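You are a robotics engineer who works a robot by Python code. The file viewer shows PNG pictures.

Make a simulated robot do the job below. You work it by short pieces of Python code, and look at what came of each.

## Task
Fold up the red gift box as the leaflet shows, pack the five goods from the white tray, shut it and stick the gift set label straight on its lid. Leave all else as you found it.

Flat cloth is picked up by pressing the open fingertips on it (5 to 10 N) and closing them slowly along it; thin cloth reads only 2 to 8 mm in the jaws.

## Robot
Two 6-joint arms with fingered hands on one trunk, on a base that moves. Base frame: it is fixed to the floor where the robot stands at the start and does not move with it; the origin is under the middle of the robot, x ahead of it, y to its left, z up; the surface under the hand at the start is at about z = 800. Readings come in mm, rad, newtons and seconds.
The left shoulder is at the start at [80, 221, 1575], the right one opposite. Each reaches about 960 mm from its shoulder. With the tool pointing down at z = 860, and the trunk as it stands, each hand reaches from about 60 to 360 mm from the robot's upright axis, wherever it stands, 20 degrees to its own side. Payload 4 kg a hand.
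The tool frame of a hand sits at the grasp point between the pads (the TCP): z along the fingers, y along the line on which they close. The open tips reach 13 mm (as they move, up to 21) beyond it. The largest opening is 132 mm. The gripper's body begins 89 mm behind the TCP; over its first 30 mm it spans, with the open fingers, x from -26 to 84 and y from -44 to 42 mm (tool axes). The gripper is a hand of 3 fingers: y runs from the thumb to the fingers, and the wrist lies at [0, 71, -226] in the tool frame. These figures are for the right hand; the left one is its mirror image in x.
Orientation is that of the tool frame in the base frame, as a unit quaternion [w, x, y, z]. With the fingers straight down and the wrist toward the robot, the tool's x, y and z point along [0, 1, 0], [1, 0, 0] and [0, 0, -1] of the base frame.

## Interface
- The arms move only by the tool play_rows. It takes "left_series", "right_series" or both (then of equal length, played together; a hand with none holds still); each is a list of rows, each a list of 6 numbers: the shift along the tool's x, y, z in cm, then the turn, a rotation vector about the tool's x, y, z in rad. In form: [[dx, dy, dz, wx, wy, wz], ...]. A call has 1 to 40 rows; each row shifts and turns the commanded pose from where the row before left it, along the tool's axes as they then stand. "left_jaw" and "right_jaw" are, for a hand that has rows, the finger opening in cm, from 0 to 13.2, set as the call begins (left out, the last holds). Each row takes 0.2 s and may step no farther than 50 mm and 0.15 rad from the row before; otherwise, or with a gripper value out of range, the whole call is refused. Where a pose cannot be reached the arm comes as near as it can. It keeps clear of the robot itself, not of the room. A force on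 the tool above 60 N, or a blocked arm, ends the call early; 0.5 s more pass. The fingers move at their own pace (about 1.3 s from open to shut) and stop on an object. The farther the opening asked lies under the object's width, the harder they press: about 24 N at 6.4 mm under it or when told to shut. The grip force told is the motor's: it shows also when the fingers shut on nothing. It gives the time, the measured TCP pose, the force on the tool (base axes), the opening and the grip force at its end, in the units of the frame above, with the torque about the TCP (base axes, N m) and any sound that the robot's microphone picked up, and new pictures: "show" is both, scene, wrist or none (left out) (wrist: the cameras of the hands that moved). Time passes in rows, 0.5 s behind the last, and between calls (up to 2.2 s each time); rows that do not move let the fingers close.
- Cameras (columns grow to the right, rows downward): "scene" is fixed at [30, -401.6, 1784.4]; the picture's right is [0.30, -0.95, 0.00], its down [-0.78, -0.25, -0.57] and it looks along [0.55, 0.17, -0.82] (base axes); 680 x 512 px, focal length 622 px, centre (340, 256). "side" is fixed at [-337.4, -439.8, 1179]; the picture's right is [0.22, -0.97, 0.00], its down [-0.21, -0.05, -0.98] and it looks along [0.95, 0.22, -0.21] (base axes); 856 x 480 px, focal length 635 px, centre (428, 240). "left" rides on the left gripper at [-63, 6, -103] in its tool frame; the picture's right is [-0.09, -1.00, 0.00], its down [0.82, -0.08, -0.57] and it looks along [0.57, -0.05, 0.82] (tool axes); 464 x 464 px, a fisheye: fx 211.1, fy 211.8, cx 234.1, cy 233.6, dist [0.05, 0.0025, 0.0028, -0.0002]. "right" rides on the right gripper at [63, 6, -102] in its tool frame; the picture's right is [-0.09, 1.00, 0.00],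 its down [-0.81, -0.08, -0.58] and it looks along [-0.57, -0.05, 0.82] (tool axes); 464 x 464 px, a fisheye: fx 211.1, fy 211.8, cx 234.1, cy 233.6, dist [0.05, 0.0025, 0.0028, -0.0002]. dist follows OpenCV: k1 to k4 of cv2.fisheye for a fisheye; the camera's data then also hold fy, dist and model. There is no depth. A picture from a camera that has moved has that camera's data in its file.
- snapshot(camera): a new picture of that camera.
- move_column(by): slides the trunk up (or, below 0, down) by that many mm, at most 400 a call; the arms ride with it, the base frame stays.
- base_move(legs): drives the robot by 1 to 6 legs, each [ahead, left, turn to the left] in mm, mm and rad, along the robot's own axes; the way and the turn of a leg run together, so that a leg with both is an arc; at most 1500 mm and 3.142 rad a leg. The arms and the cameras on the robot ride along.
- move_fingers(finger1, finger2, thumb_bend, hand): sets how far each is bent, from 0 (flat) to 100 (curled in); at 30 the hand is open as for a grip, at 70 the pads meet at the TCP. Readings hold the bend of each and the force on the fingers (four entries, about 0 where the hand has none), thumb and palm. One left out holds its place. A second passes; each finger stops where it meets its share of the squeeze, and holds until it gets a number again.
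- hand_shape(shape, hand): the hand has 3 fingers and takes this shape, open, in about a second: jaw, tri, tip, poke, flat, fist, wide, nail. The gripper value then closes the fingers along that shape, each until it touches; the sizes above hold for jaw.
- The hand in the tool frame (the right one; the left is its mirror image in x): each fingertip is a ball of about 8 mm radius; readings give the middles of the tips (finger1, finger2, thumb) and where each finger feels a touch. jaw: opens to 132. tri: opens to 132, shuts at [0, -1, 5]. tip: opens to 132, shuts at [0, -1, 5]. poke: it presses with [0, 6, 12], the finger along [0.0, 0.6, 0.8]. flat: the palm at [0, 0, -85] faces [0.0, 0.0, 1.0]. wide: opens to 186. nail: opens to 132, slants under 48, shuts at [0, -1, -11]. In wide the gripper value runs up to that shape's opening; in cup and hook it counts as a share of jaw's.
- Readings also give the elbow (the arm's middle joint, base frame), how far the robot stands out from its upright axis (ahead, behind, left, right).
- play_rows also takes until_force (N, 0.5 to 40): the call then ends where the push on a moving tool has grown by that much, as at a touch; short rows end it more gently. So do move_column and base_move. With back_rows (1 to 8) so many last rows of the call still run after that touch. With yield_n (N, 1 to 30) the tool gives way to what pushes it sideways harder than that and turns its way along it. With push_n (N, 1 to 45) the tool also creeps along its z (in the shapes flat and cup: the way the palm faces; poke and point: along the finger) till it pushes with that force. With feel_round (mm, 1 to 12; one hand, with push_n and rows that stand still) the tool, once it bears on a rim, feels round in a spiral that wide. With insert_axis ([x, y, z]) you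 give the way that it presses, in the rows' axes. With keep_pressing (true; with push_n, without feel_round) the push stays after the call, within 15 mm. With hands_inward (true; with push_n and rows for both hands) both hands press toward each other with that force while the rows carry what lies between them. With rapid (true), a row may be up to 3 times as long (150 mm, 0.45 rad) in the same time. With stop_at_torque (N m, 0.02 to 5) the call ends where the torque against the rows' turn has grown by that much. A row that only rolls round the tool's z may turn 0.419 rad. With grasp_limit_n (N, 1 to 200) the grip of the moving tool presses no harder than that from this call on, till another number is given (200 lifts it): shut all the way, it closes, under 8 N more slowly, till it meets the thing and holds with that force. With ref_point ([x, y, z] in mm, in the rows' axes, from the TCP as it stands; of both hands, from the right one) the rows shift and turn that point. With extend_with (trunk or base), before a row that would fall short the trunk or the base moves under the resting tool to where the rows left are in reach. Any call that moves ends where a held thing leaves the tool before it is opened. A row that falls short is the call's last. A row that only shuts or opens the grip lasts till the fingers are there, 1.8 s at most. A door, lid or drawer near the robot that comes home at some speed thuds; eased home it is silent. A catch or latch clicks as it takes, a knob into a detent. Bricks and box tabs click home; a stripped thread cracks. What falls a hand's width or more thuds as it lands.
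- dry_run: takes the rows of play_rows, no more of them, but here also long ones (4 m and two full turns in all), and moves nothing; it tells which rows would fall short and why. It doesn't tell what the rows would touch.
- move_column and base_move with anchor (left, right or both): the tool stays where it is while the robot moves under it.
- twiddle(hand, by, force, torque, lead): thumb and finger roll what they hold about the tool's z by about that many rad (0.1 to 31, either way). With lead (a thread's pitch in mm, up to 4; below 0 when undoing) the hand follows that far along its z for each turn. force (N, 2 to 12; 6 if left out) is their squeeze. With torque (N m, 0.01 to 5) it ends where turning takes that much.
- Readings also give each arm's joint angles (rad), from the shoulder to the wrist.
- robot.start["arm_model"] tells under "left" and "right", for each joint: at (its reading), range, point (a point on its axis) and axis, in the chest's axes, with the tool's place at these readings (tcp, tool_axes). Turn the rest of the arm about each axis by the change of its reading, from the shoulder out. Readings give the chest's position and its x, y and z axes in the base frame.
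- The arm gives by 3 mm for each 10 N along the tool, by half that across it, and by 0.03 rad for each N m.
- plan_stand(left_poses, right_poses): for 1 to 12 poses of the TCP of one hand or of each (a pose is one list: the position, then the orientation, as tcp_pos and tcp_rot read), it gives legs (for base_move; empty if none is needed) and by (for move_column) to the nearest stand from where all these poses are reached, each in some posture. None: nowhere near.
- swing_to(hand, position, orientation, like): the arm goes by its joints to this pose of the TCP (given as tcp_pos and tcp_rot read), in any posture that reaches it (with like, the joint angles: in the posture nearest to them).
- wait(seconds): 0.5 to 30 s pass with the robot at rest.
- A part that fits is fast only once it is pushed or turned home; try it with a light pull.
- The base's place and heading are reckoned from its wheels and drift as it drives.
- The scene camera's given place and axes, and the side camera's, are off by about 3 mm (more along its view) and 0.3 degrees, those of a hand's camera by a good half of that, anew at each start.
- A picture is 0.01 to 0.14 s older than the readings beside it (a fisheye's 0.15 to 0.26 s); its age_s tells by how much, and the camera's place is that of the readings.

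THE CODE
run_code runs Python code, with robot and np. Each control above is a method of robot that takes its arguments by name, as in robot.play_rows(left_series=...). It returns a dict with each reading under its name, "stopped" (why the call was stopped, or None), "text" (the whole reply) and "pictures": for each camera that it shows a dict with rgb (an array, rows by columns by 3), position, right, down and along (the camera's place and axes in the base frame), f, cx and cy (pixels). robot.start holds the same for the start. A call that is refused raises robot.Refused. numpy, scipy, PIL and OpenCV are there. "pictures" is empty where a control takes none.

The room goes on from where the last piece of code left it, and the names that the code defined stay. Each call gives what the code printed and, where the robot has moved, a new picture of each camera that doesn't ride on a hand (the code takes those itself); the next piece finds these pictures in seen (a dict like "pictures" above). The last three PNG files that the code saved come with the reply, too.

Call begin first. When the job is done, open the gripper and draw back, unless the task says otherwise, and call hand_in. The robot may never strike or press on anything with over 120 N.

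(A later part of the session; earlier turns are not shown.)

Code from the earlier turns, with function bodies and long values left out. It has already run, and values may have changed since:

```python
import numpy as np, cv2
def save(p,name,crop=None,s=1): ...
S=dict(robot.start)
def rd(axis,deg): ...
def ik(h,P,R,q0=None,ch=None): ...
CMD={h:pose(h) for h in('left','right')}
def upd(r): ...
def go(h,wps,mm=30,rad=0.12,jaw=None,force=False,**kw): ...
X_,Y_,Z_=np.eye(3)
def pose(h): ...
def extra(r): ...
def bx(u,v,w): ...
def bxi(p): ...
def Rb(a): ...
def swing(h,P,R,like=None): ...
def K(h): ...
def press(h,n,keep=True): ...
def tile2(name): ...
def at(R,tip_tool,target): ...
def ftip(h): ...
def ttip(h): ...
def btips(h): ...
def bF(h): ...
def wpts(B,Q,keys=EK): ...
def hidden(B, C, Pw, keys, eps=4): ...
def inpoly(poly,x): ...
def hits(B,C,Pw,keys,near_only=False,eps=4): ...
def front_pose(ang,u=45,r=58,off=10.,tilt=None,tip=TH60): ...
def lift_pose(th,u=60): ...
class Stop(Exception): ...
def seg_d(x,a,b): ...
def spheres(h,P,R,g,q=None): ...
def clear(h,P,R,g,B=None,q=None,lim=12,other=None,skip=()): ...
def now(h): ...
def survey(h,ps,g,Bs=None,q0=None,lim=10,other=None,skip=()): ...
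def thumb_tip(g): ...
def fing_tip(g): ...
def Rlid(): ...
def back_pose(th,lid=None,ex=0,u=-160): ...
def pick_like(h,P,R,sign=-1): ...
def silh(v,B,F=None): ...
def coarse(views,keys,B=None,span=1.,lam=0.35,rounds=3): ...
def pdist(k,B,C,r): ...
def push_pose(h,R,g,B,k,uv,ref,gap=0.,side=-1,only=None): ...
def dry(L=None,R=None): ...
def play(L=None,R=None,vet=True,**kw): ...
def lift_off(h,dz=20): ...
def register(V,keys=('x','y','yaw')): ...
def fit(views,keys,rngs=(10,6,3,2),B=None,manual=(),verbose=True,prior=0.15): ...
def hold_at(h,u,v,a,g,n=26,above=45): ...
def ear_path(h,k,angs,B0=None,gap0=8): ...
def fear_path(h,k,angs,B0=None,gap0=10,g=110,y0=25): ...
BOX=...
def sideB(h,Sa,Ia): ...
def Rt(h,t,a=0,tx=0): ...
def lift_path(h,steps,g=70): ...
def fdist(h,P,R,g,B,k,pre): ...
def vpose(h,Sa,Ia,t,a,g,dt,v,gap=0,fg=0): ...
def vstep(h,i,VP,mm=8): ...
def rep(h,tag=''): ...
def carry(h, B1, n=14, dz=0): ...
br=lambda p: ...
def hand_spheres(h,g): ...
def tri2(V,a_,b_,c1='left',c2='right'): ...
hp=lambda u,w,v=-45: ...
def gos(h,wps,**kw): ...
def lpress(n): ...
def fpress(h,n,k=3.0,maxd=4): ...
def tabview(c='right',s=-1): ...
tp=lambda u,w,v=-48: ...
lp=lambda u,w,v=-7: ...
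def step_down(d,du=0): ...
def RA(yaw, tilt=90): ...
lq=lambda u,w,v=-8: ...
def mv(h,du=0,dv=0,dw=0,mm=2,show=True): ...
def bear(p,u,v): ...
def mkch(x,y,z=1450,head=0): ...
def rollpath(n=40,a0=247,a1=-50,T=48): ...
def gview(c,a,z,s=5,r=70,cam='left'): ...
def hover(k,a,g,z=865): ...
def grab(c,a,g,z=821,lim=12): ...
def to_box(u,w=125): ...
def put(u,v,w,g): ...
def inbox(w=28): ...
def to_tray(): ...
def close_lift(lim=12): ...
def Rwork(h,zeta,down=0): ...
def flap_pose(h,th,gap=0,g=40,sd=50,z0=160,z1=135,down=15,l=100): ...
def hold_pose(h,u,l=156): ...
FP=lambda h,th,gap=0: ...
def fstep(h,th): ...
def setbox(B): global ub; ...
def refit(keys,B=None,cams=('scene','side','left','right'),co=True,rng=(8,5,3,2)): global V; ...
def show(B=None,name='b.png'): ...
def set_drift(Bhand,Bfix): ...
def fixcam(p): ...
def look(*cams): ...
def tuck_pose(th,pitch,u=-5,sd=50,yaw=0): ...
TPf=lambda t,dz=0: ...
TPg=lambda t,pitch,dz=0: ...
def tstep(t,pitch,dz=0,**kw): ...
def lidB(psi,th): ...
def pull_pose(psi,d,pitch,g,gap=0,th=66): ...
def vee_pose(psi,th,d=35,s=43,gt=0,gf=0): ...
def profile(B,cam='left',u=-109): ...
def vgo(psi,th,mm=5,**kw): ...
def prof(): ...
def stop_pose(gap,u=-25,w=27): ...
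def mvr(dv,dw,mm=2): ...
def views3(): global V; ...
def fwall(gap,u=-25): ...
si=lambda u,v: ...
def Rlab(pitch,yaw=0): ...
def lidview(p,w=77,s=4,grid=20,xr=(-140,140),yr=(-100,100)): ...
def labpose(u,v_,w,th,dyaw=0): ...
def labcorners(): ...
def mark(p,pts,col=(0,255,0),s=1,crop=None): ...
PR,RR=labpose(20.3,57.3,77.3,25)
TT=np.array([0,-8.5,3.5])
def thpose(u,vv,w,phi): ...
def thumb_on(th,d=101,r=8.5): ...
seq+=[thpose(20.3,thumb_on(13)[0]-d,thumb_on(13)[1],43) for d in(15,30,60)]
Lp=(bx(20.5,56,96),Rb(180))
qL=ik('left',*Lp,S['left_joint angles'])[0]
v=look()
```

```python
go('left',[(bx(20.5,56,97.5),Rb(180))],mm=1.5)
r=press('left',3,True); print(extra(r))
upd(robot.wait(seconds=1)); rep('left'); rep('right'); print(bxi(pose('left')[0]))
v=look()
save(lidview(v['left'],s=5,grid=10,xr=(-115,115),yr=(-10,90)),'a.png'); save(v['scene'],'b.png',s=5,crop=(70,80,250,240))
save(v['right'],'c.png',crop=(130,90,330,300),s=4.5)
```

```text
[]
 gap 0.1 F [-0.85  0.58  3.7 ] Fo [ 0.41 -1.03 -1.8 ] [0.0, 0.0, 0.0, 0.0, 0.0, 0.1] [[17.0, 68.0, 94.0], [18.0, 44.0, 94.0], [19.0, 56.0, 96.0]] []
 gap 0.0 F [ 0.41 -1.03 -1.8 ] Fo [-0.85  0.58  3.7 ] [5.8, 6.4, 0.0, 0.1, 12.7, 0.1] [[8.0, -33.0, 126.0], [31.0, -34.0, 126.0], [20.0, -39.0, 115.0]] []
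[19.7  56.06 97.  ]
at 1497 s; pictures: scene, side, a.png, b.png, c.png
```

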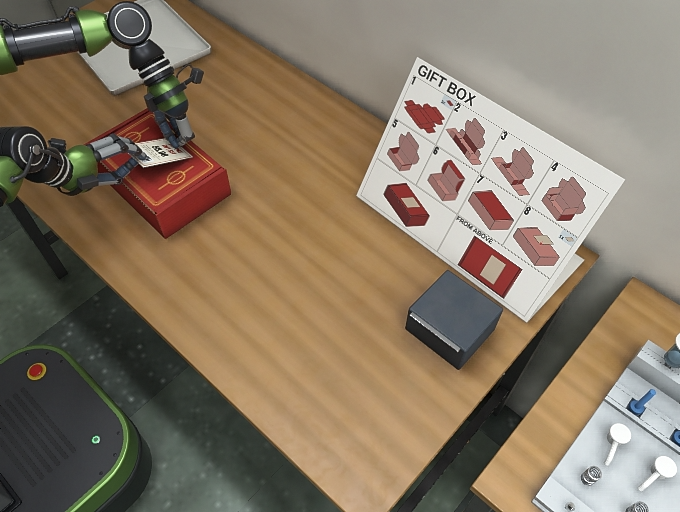

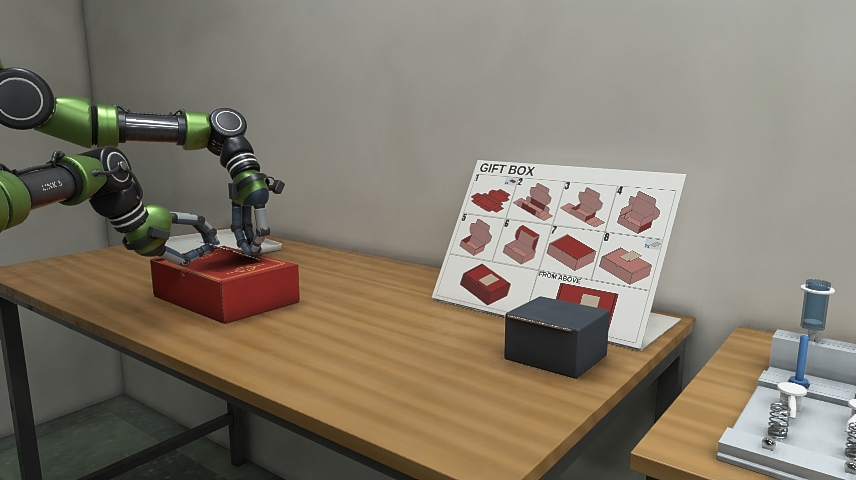

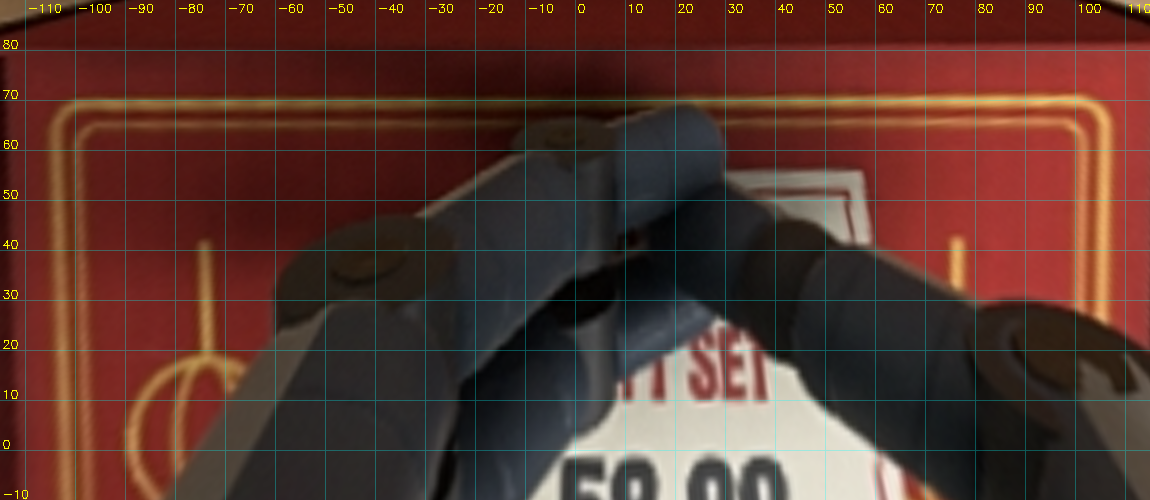

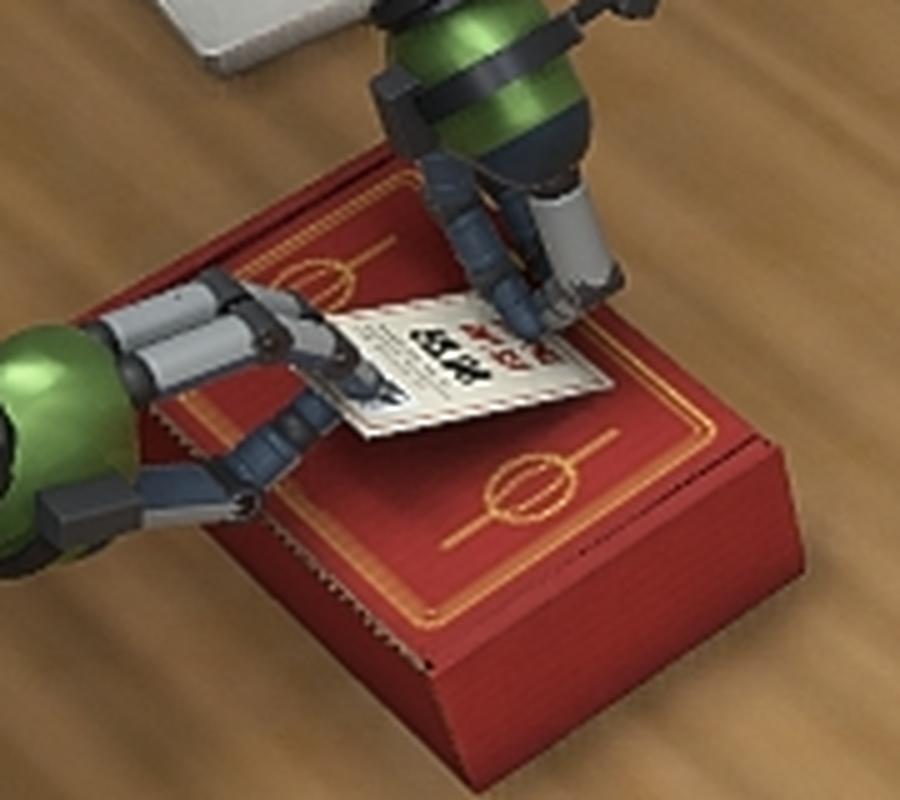

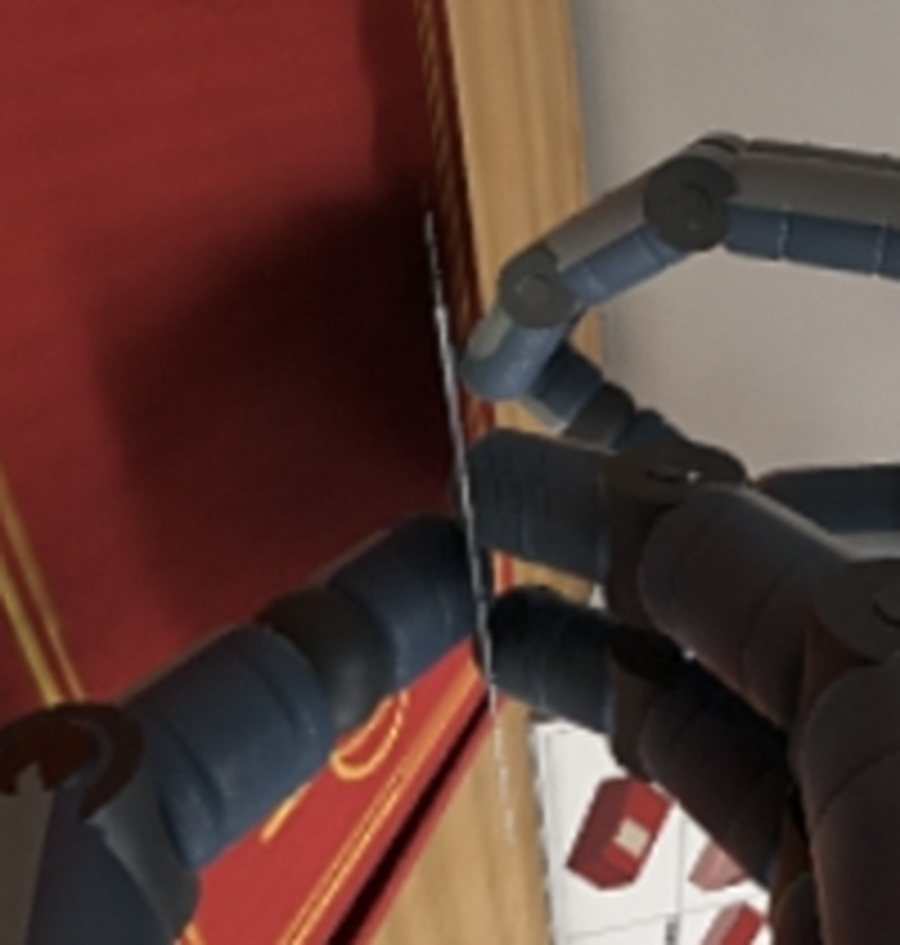

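```python
r=upd(robot.wait(seconds=1)); print(r['left_mean force'],r['right_mean force'],r['right_torque'])
r=upd(robot.move_fingers(hand='right',finger1=59,finger2=59,thumb_bend=71)); print(r['stopped'],extra(r))
r=upd(robot.wait(seconds=1)); print(r['left_mean force'],r['right_mean force'],r['right_bend'],r['right_fingertips']); rep('left'); rep('right'); print(bxi(pose('left')[0]))
v=look()
save(lidview(v['left'],s=5,grid=10,xr=(-115,115),yr=(-10,90)),'a.png'); save(v['scene'],'b.png',s=5,crop=(70,80,250,240))
save(v['right'],'c.png',crop=(130,90,330,300),s=4.5)
```

```text
[0.95, -0.21, 3.26] [-0.5, 0.25, -0.47] [0.0, 0.03, 0.0]
None []
[0.68, 0.32, 2.94] [0.26, -0.18, -0.62] [59.0, 59.0, 70.0] [[12.3, 25.7, 6.2], [-11.2, 26.4, 5.6], [-0.2, -2.4, 2.4]]
 gap 0.1 F [-0.32  1.74  5.4 ] Fo [-0.49 -0.36 -1.1 ] [0.0, 0.0, 0.1, 0.1, 0.1, 0.0] [[20.0, 69.0, 94.0], [20.0, 44.0, 94.0], [22.0, 56.0, 96.0]] []
 gap 14.7 F [-0.49 -0.36 -1.1 ] Fo [-0.32  1.74  5.4 ] [0.1, 0.0, 0.1, 0.0, 0.8, 0.0] [[8.0, -24.0, 143.0], [31.0, -24.0, 144.0], [19.0, -38.0, 118.0]] []
[21.93 56.52 97.1 ]
at 1501 s; pictures: scene, side, a.png, b.png, c.png
```

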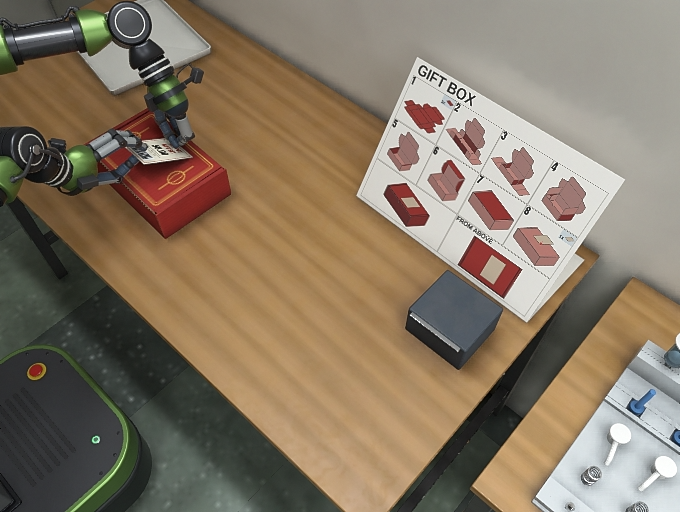

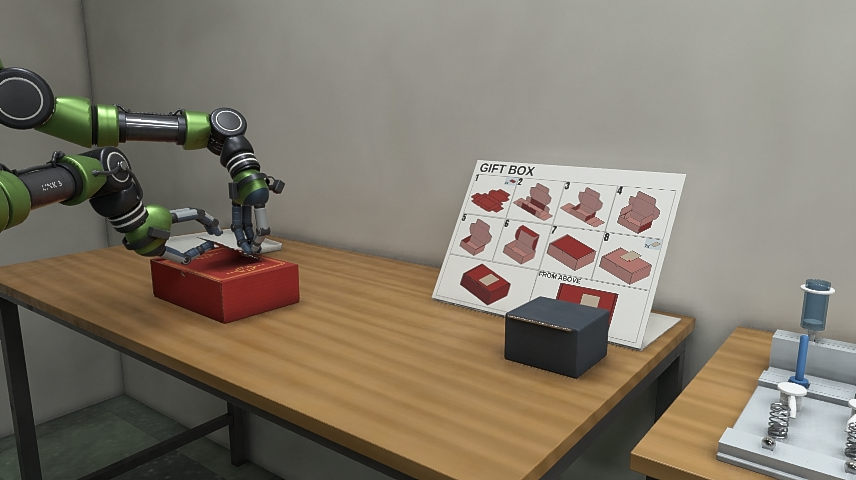

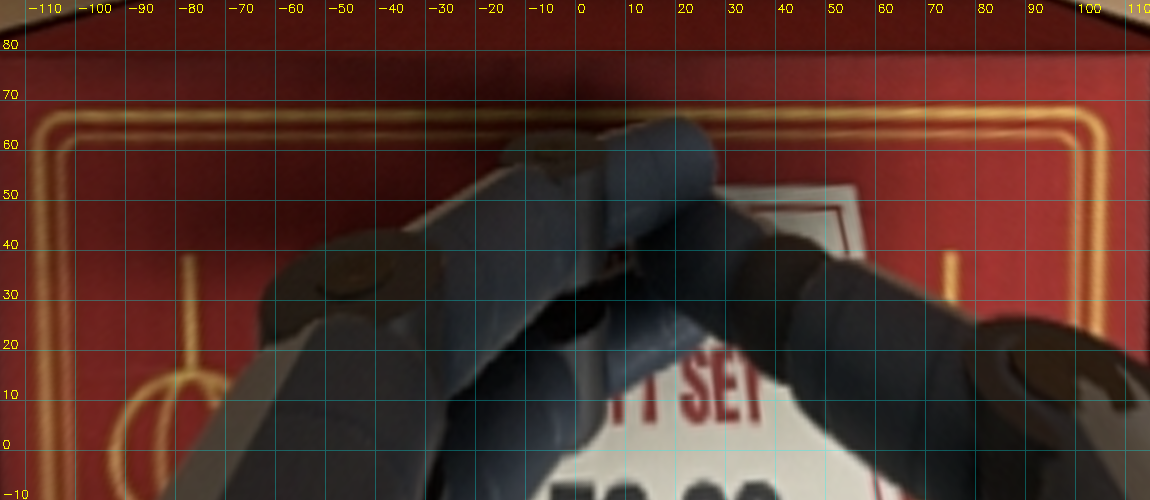

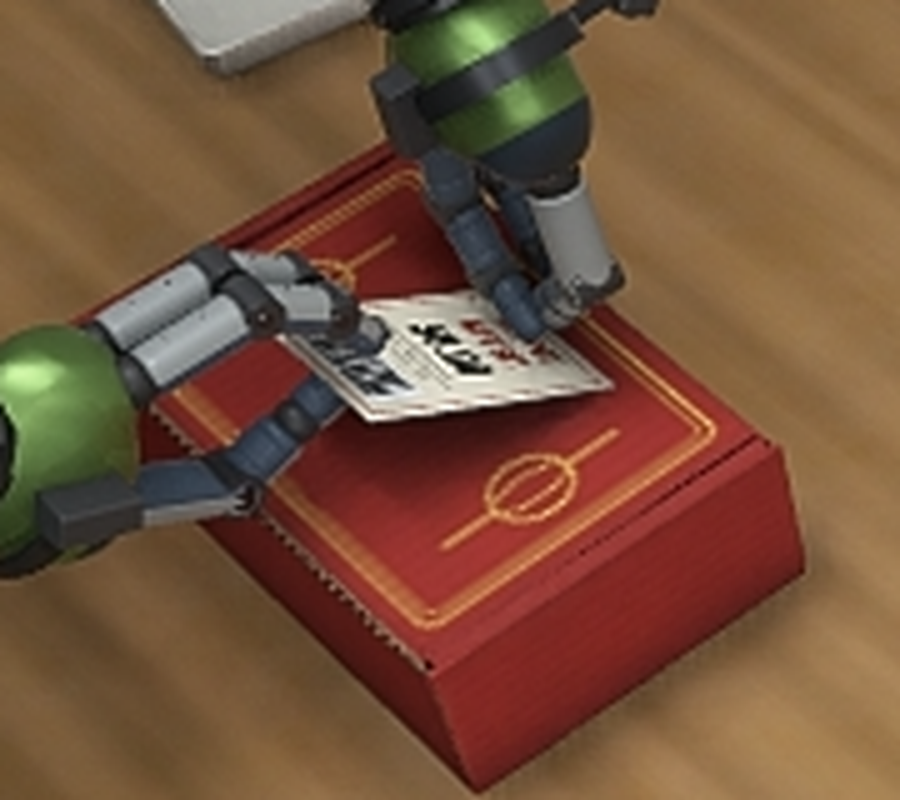

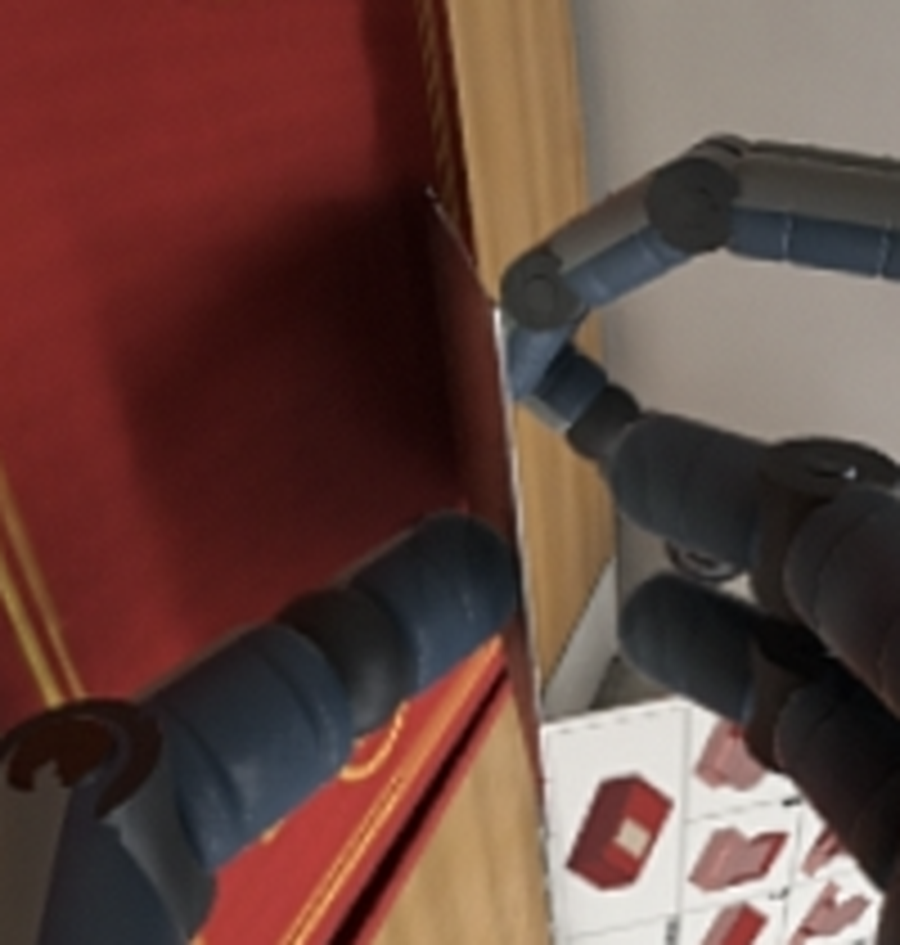

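```python
TT=np.array([-0.2,-2.4,2.4])
P0,R0=CMD['right']; t0=bxi(P0+R0@TT); print(t0)
rad_=np.hypot(t0[1]-56.5,t0[2]-77.5)
def arc(w): return 56.5-np.sqrt(rad_**2-(w-77.5)**2),w
seq=[thpose(t0[0],*arc(w),phi) for w,phi in((112,26),(106,32),(101,36))]
try: go('right',seq,mm=1.2,rad=0.02)
except Stop as e: print('STOP',e)
r=upd(robot.wait(seconds=1)); print(r['left_mean force'],r['right_mean force']); rep('left'); rep('right'); print(bxi(pose('left')[0]))
v=look()
save(lidview(v['left'],s=5,grid=10,xr=(-115,115),yr=(-80,90)),'a.png'); save(v['scene'],'b.png',s=5,crop=(70,80,250,240))
save(v['right'],'c.png',crop=(130,90,330,300),s=4.5)
```

```text
[ 20.4  -37.34 117.84]
[0.87, -0.25, 2.45] [0.03, 0.11, -0.51]
 gap 0.1 F [-0.32  1.52  3.6 ] Fo [ 0.94  0.36 -0.8 ] [0.0, 0.0, 0.0, 0.1, 0.0, 0.0] [[18.0, 69.0, 90.0], [19.0, 44.0, 90.0], [20.0, 56.0, 92.0]] []
 gap 21.5 F [ 0.94  0.36 -0.8 ] Fo [-0.32  1.52  3.6 ] [0.0, 0.0, 0.0, 0.1, 0.5, 0.0] [[8.0, -25.0, 123.0], [31.0, -25.0, 123.0], [19.0, -48.0, 96.0]] []
[20.01 56.78 93.1 ]
at 1506 s; pictures: scene, side, a.png, b.png, c.png
```

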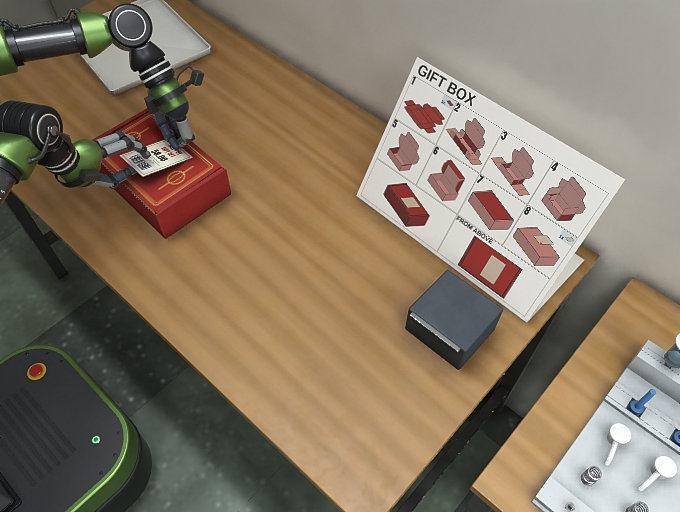

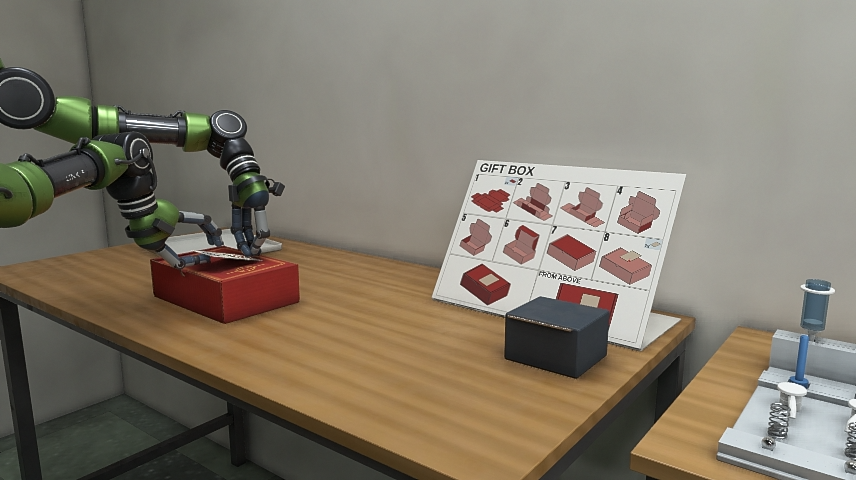

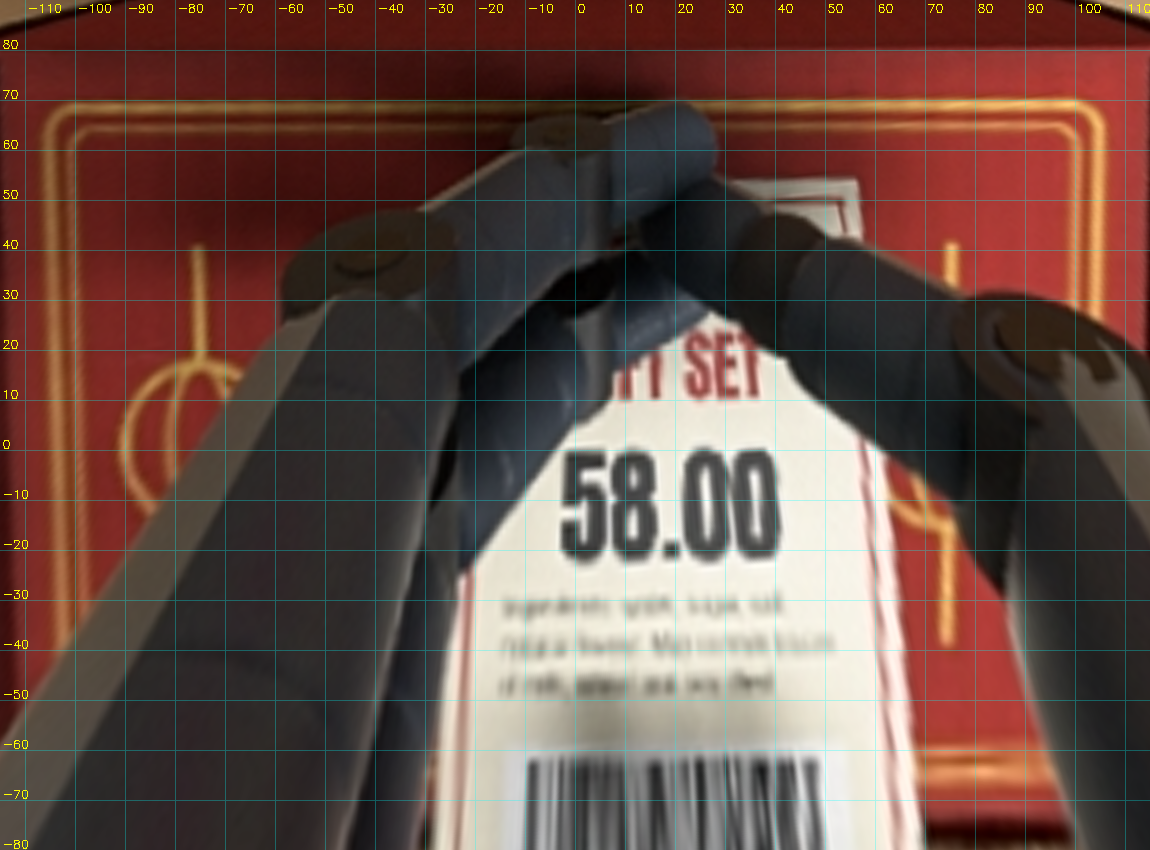

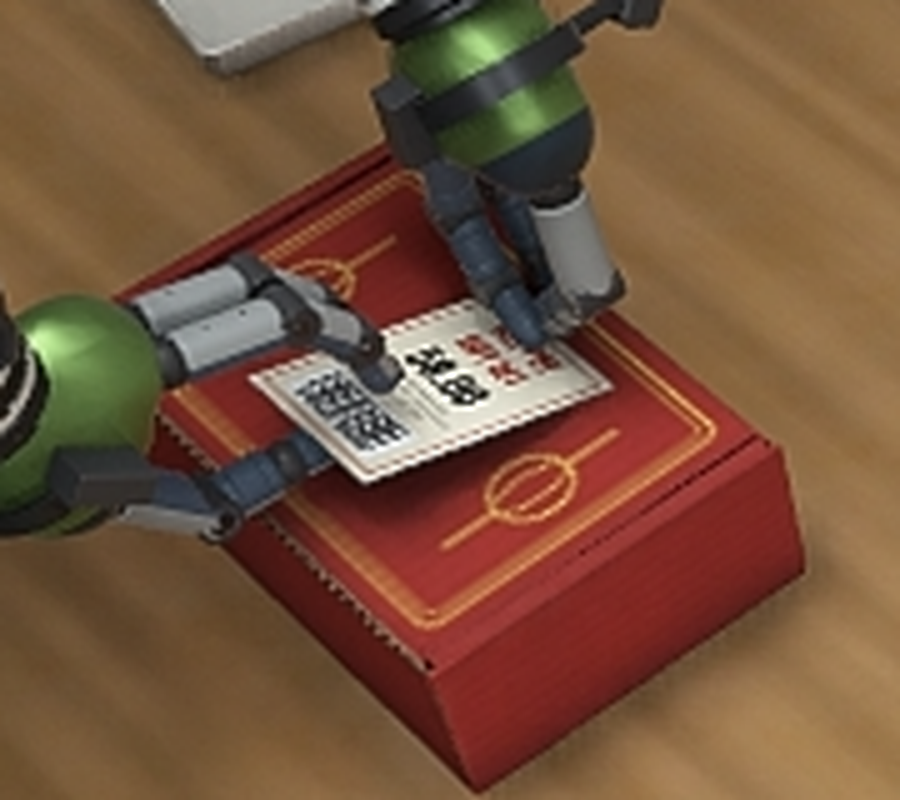

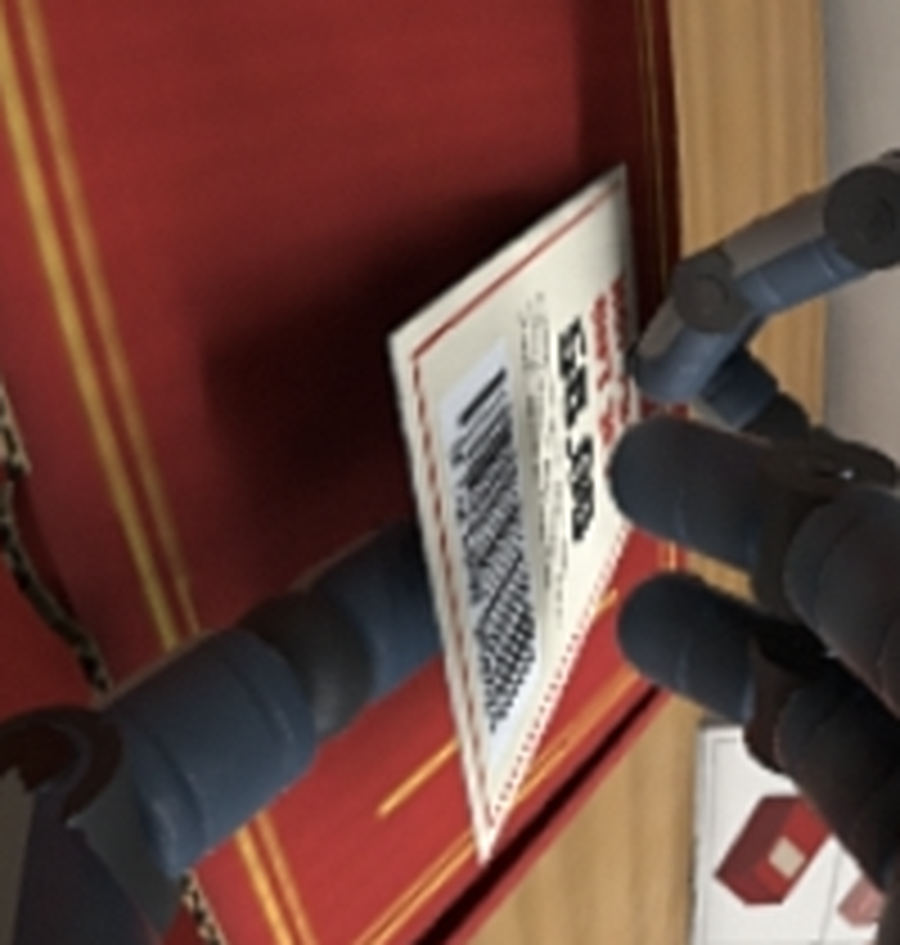

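```python
TT=np.array(S['right_fingertips'][2]); print(TT,S['right_bend'])
P0,R0=CMD['right']; t0=bxi(P0+R0@TT); print(t0)
seq=[thpose(t0[0],t0[1]-0.7,93,40),thpose(t0[0],t0[1]-1.2,90.3,43.5)]
try: go('right',seq,mm=1.0,rad=0.02)
except Stop as e: print('STOP',e)
r=upd(robot.wait(seconds=1)); print(r['left_mean force'],r['right_mean force']); rep('left'); rep('right'); print(bxi(pose('left')[0]))
v=look()
save(lidview(v['left'],s=5,grid=10,xr=(-115,115),yr=(-80,90)),'a.png'); save(v['side'],'b.png',s=6,crop=(140,200,300,320))
save(v['right'],'c.png',crop=(130,90,330,300),s=4.5)
```

```text
[ 0.3 -9.2  3.7] [59.0, 59.0, 69.0]
[ 19.69 -45.83  94.75]
[1.08, -0.82, 2.88] [-0.17, 0.13, -0.57]
 gap 0.1 F [-0.64  1.92  2.1 ] Fo [-0.22  0.22 -0.1 ] [0.0, 0.1, 0.1, 0.0, 0.0, 0.1] [[17.0, 68.0, 90.0], [18.0, 43.0, 89.0], [19.0, 56.0, 91.0]] []
 gap 20.7 F [-0.22  0.22 -0.1 ] Fo [-0.64  1.92  2.1 ] [0.0, 0.0, 0.2, 0.1, 0.4, 0.0] [[6.0, -21.0, 115.0], [30.0, -22.0, 116.0], [18.0, -47.0, 92.0]] []
[19.75 55.97 92.3 ]
at 1510 s; pictures: scene, side, a.png, b.png, c.png
```

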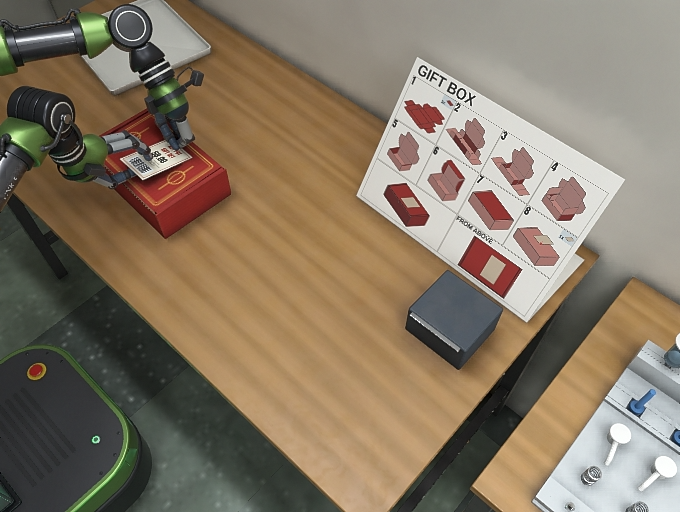

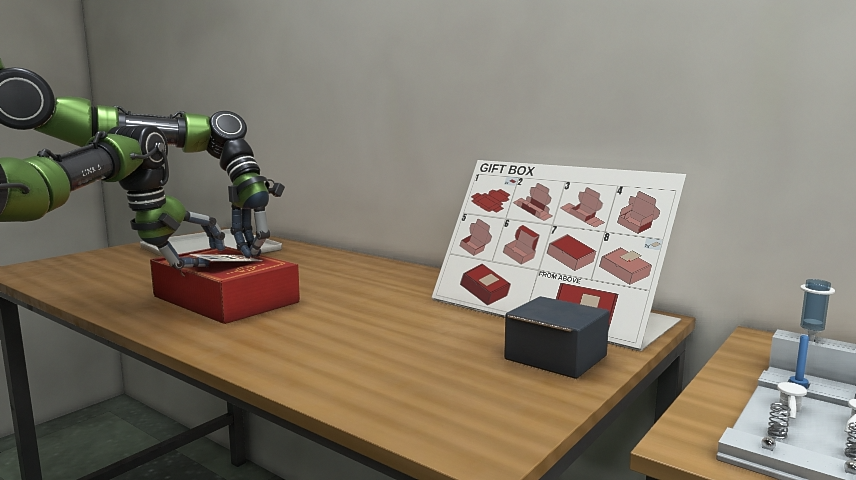

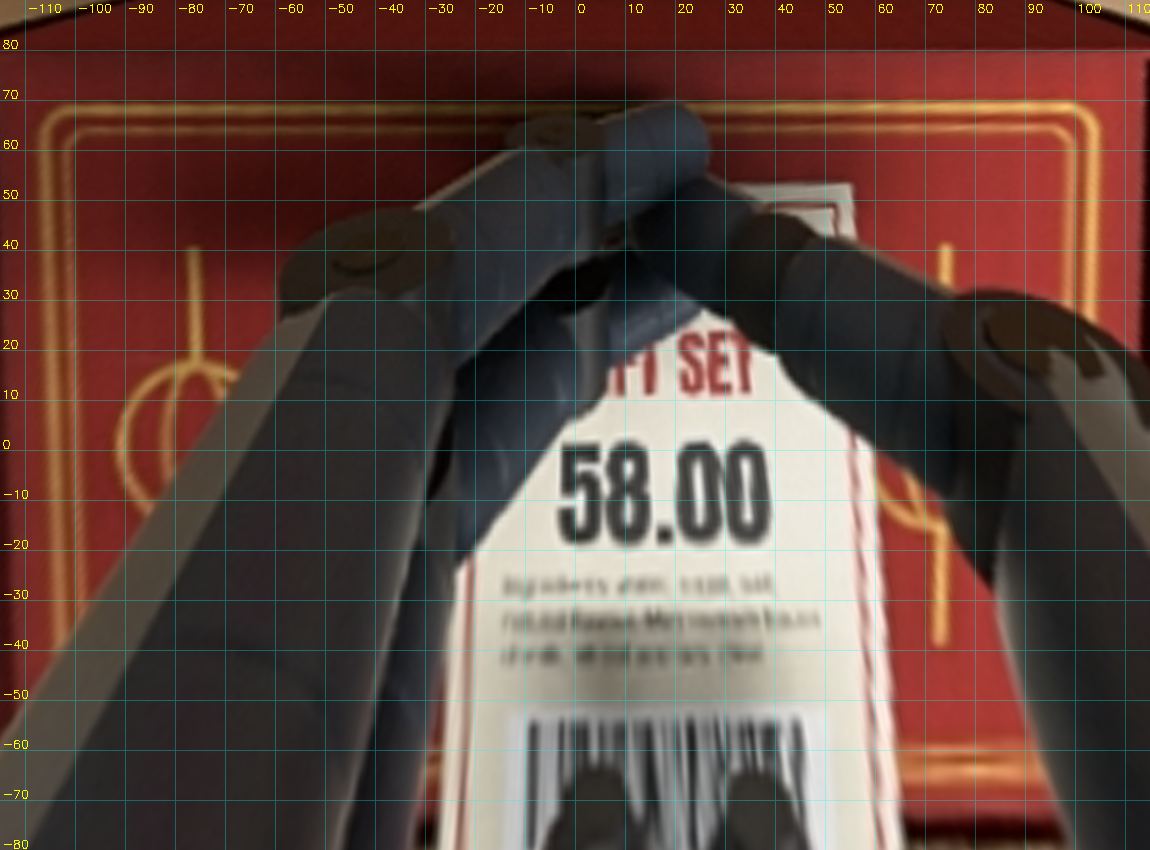

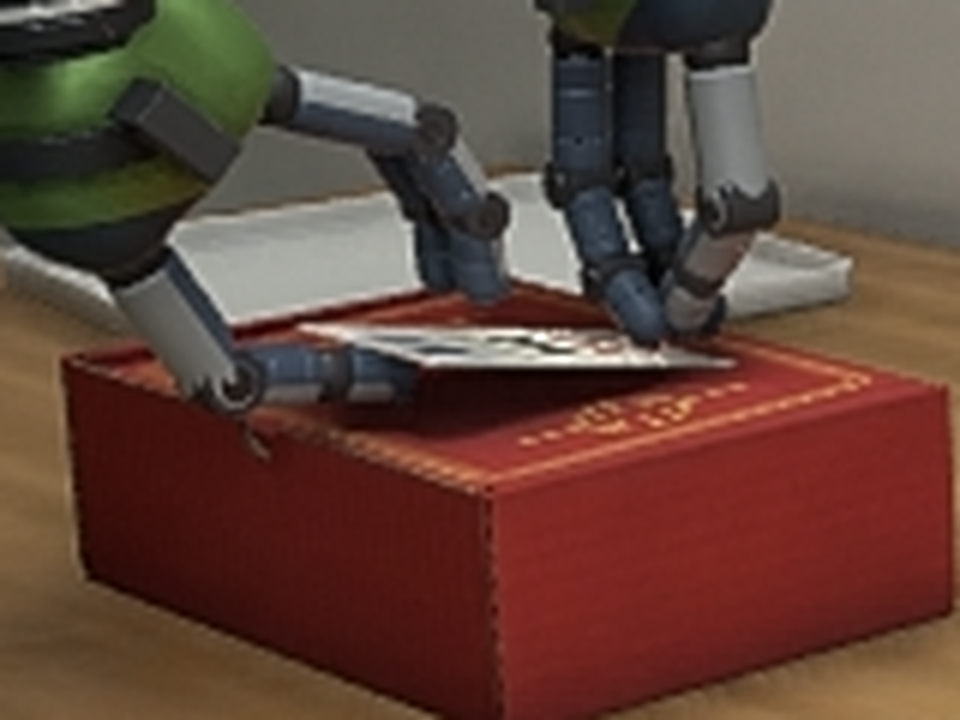

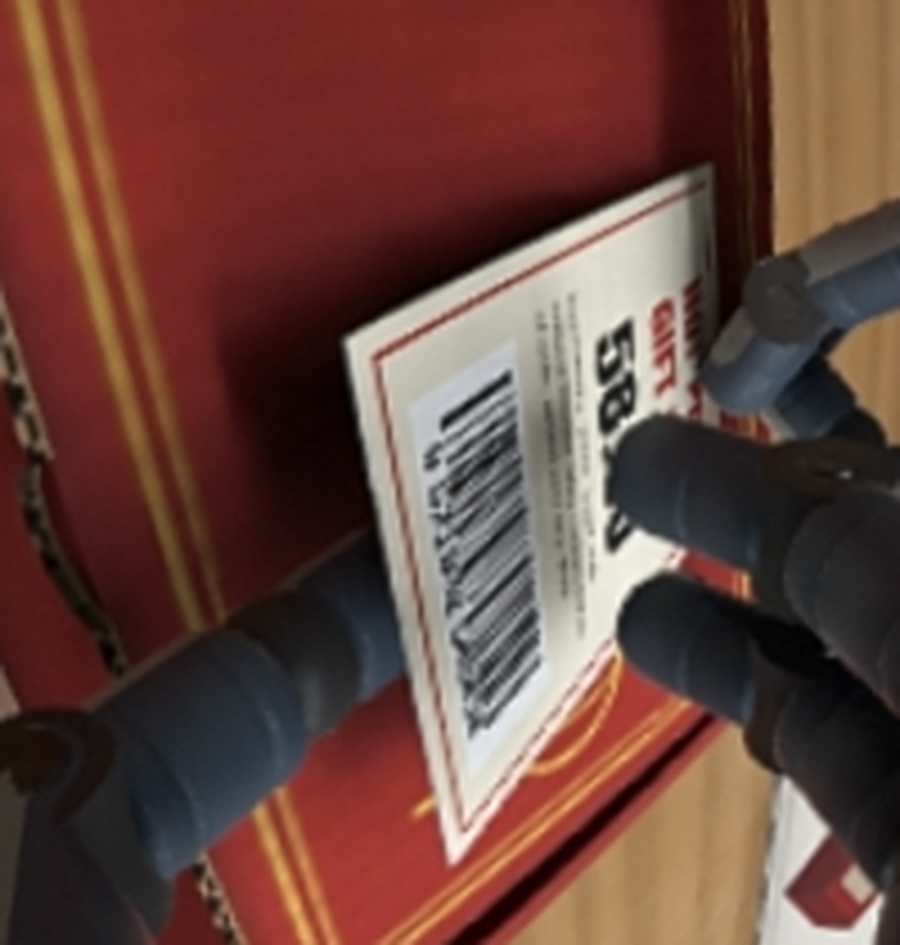

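```python
P0,R0=CMD['right']
ev=bx(0,1,0)-bx(0,0,0)
try: go('right',[(P0-[0,0,2.0],R0),(P0-[0,0,2.0]-ev*6,R0)],mm=1.0)
except Stop as e: print('STOP',e)
r=upd(robot.wait(seconds=1)); print(r['left_mean force'],r['right_mean force']); rep('left'); rep('right'); print(bxi(pose('left')[0]))
v=look()
save(lidview(v['left'],s=5,grid=10,xr=(-115,115),yr=(-80,90)),'a.png')
save(v['right'],'c.png',crop=(130,90,330,300),s=4.5)
```

```text
[0.51, 0.49, 2.73] [-0.14, -0.17, -0.37]
 gap 0.1 F [-0.63  0.35  2.8 ] Fo [ 0.23 -0.67 -0.5 ] [0.0, 0.1, 0.0, 0.1, 0.0, 0.1] [[18.0, 68.0, 89.0], [19.0, 44.0, 89.0], [20.0, 56.0, 91.0]] []
 gap 19.6 F [ 0.23 -0.67 -0.5 ] Fo [-0.63  0.35  2.8 ] [0.0, 0.0, 0.1, 0.0, 0.3, 0.2] [[7.0, -28.0, 113.0], [30.0, -28.0, 113.0], [17.0, -53.0, 91.0]] []
[20.59 56.29 91.5 ]
at 1513 s; pictures: scene, side, a.png, c.png
```

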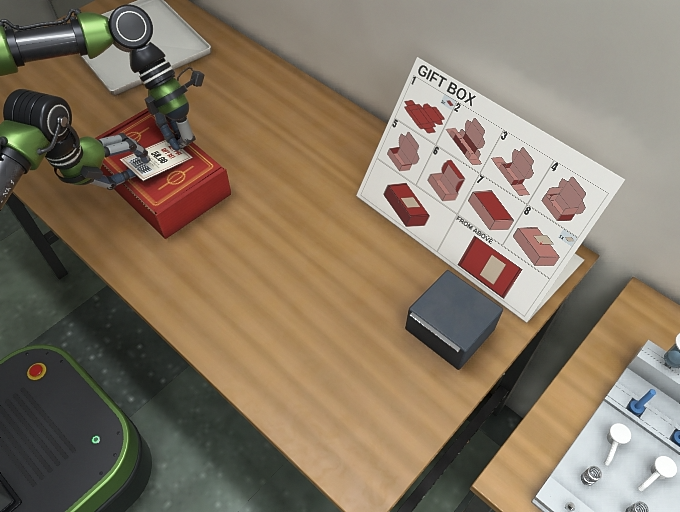

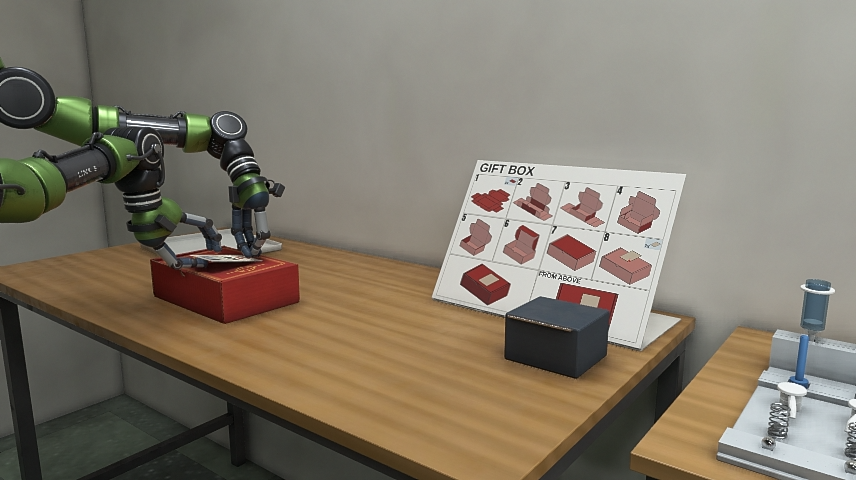

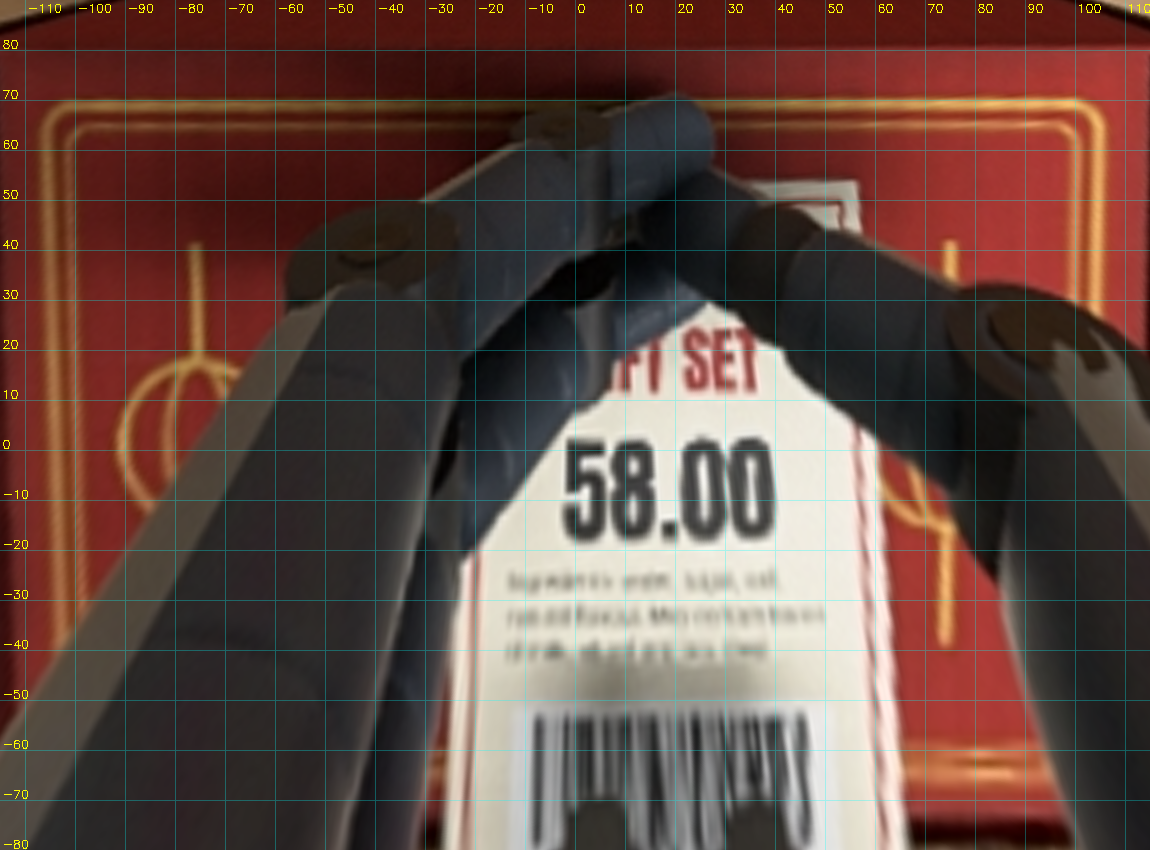

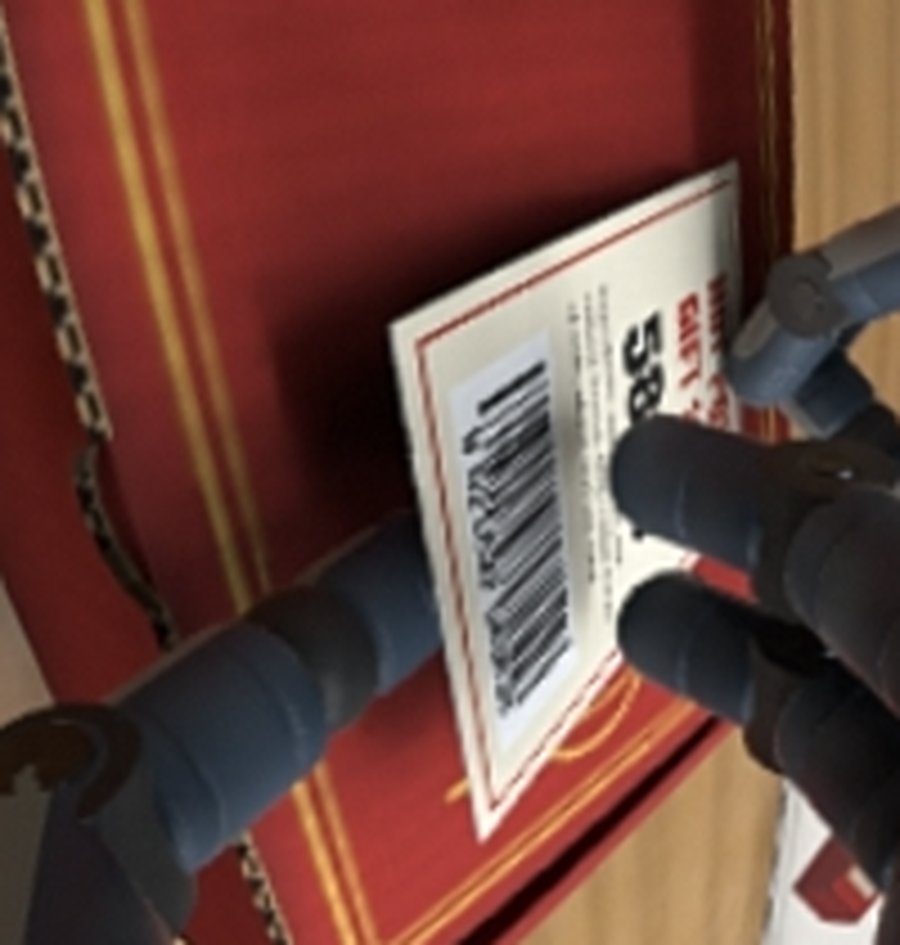

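```python
P0,R0=CMD['right']
try: go('right',[(P0-ev*20,R0)],mm=0.8)
except Stop as e: print('STOP',e)
r=upd(robot.wait(seconds=1.5)); print(r['left_mean force'],r['right_mean force'],extra(r)); rep('left'); rep('right'); print(bxi(pose('left')[0]))
v=look()
save(lidview(v['left'],s=5,grid=10,xr=(-115,115),yr=(-80,90)),'a.png'); save(v['side'],'b.png',s=6,crop=(140,200,300,320))
save(lidview(v['right'],s=5,grid=10,xr=(-115,115),yr=(-90,90)),'c.png')
```

```text
[0.85, 0.82, 2.31] [0.16, -0.19, -0.22] []
 gap 0.1 F [-1.74 -0.1   2.2 ] Fo [-0.09 -0.72 -0.7 ] [0.0, 0.1, 0.0, 0.1, 0.1, 0.0] [[19.0, 68.0, 88.0], [20.0, 44.0, 88.0], [20.0, 56.0, 90.0]] []
 gap 21.2 F [-0.09 -0.72 -0.7 ] Fo [-1.74 -0.1   2.2 ] [0.1, 0.0, 0.0, 0.0, 0.0, 0.1] [[5.0, -47.0, 116.0], [28.0, -48.0, 115.0], [17.0, -73.0, 93.0]] []
[20.86 56.2  91.1 ]
at 1520 s; pictures: scene, side, a.png, b.png, c.png
```

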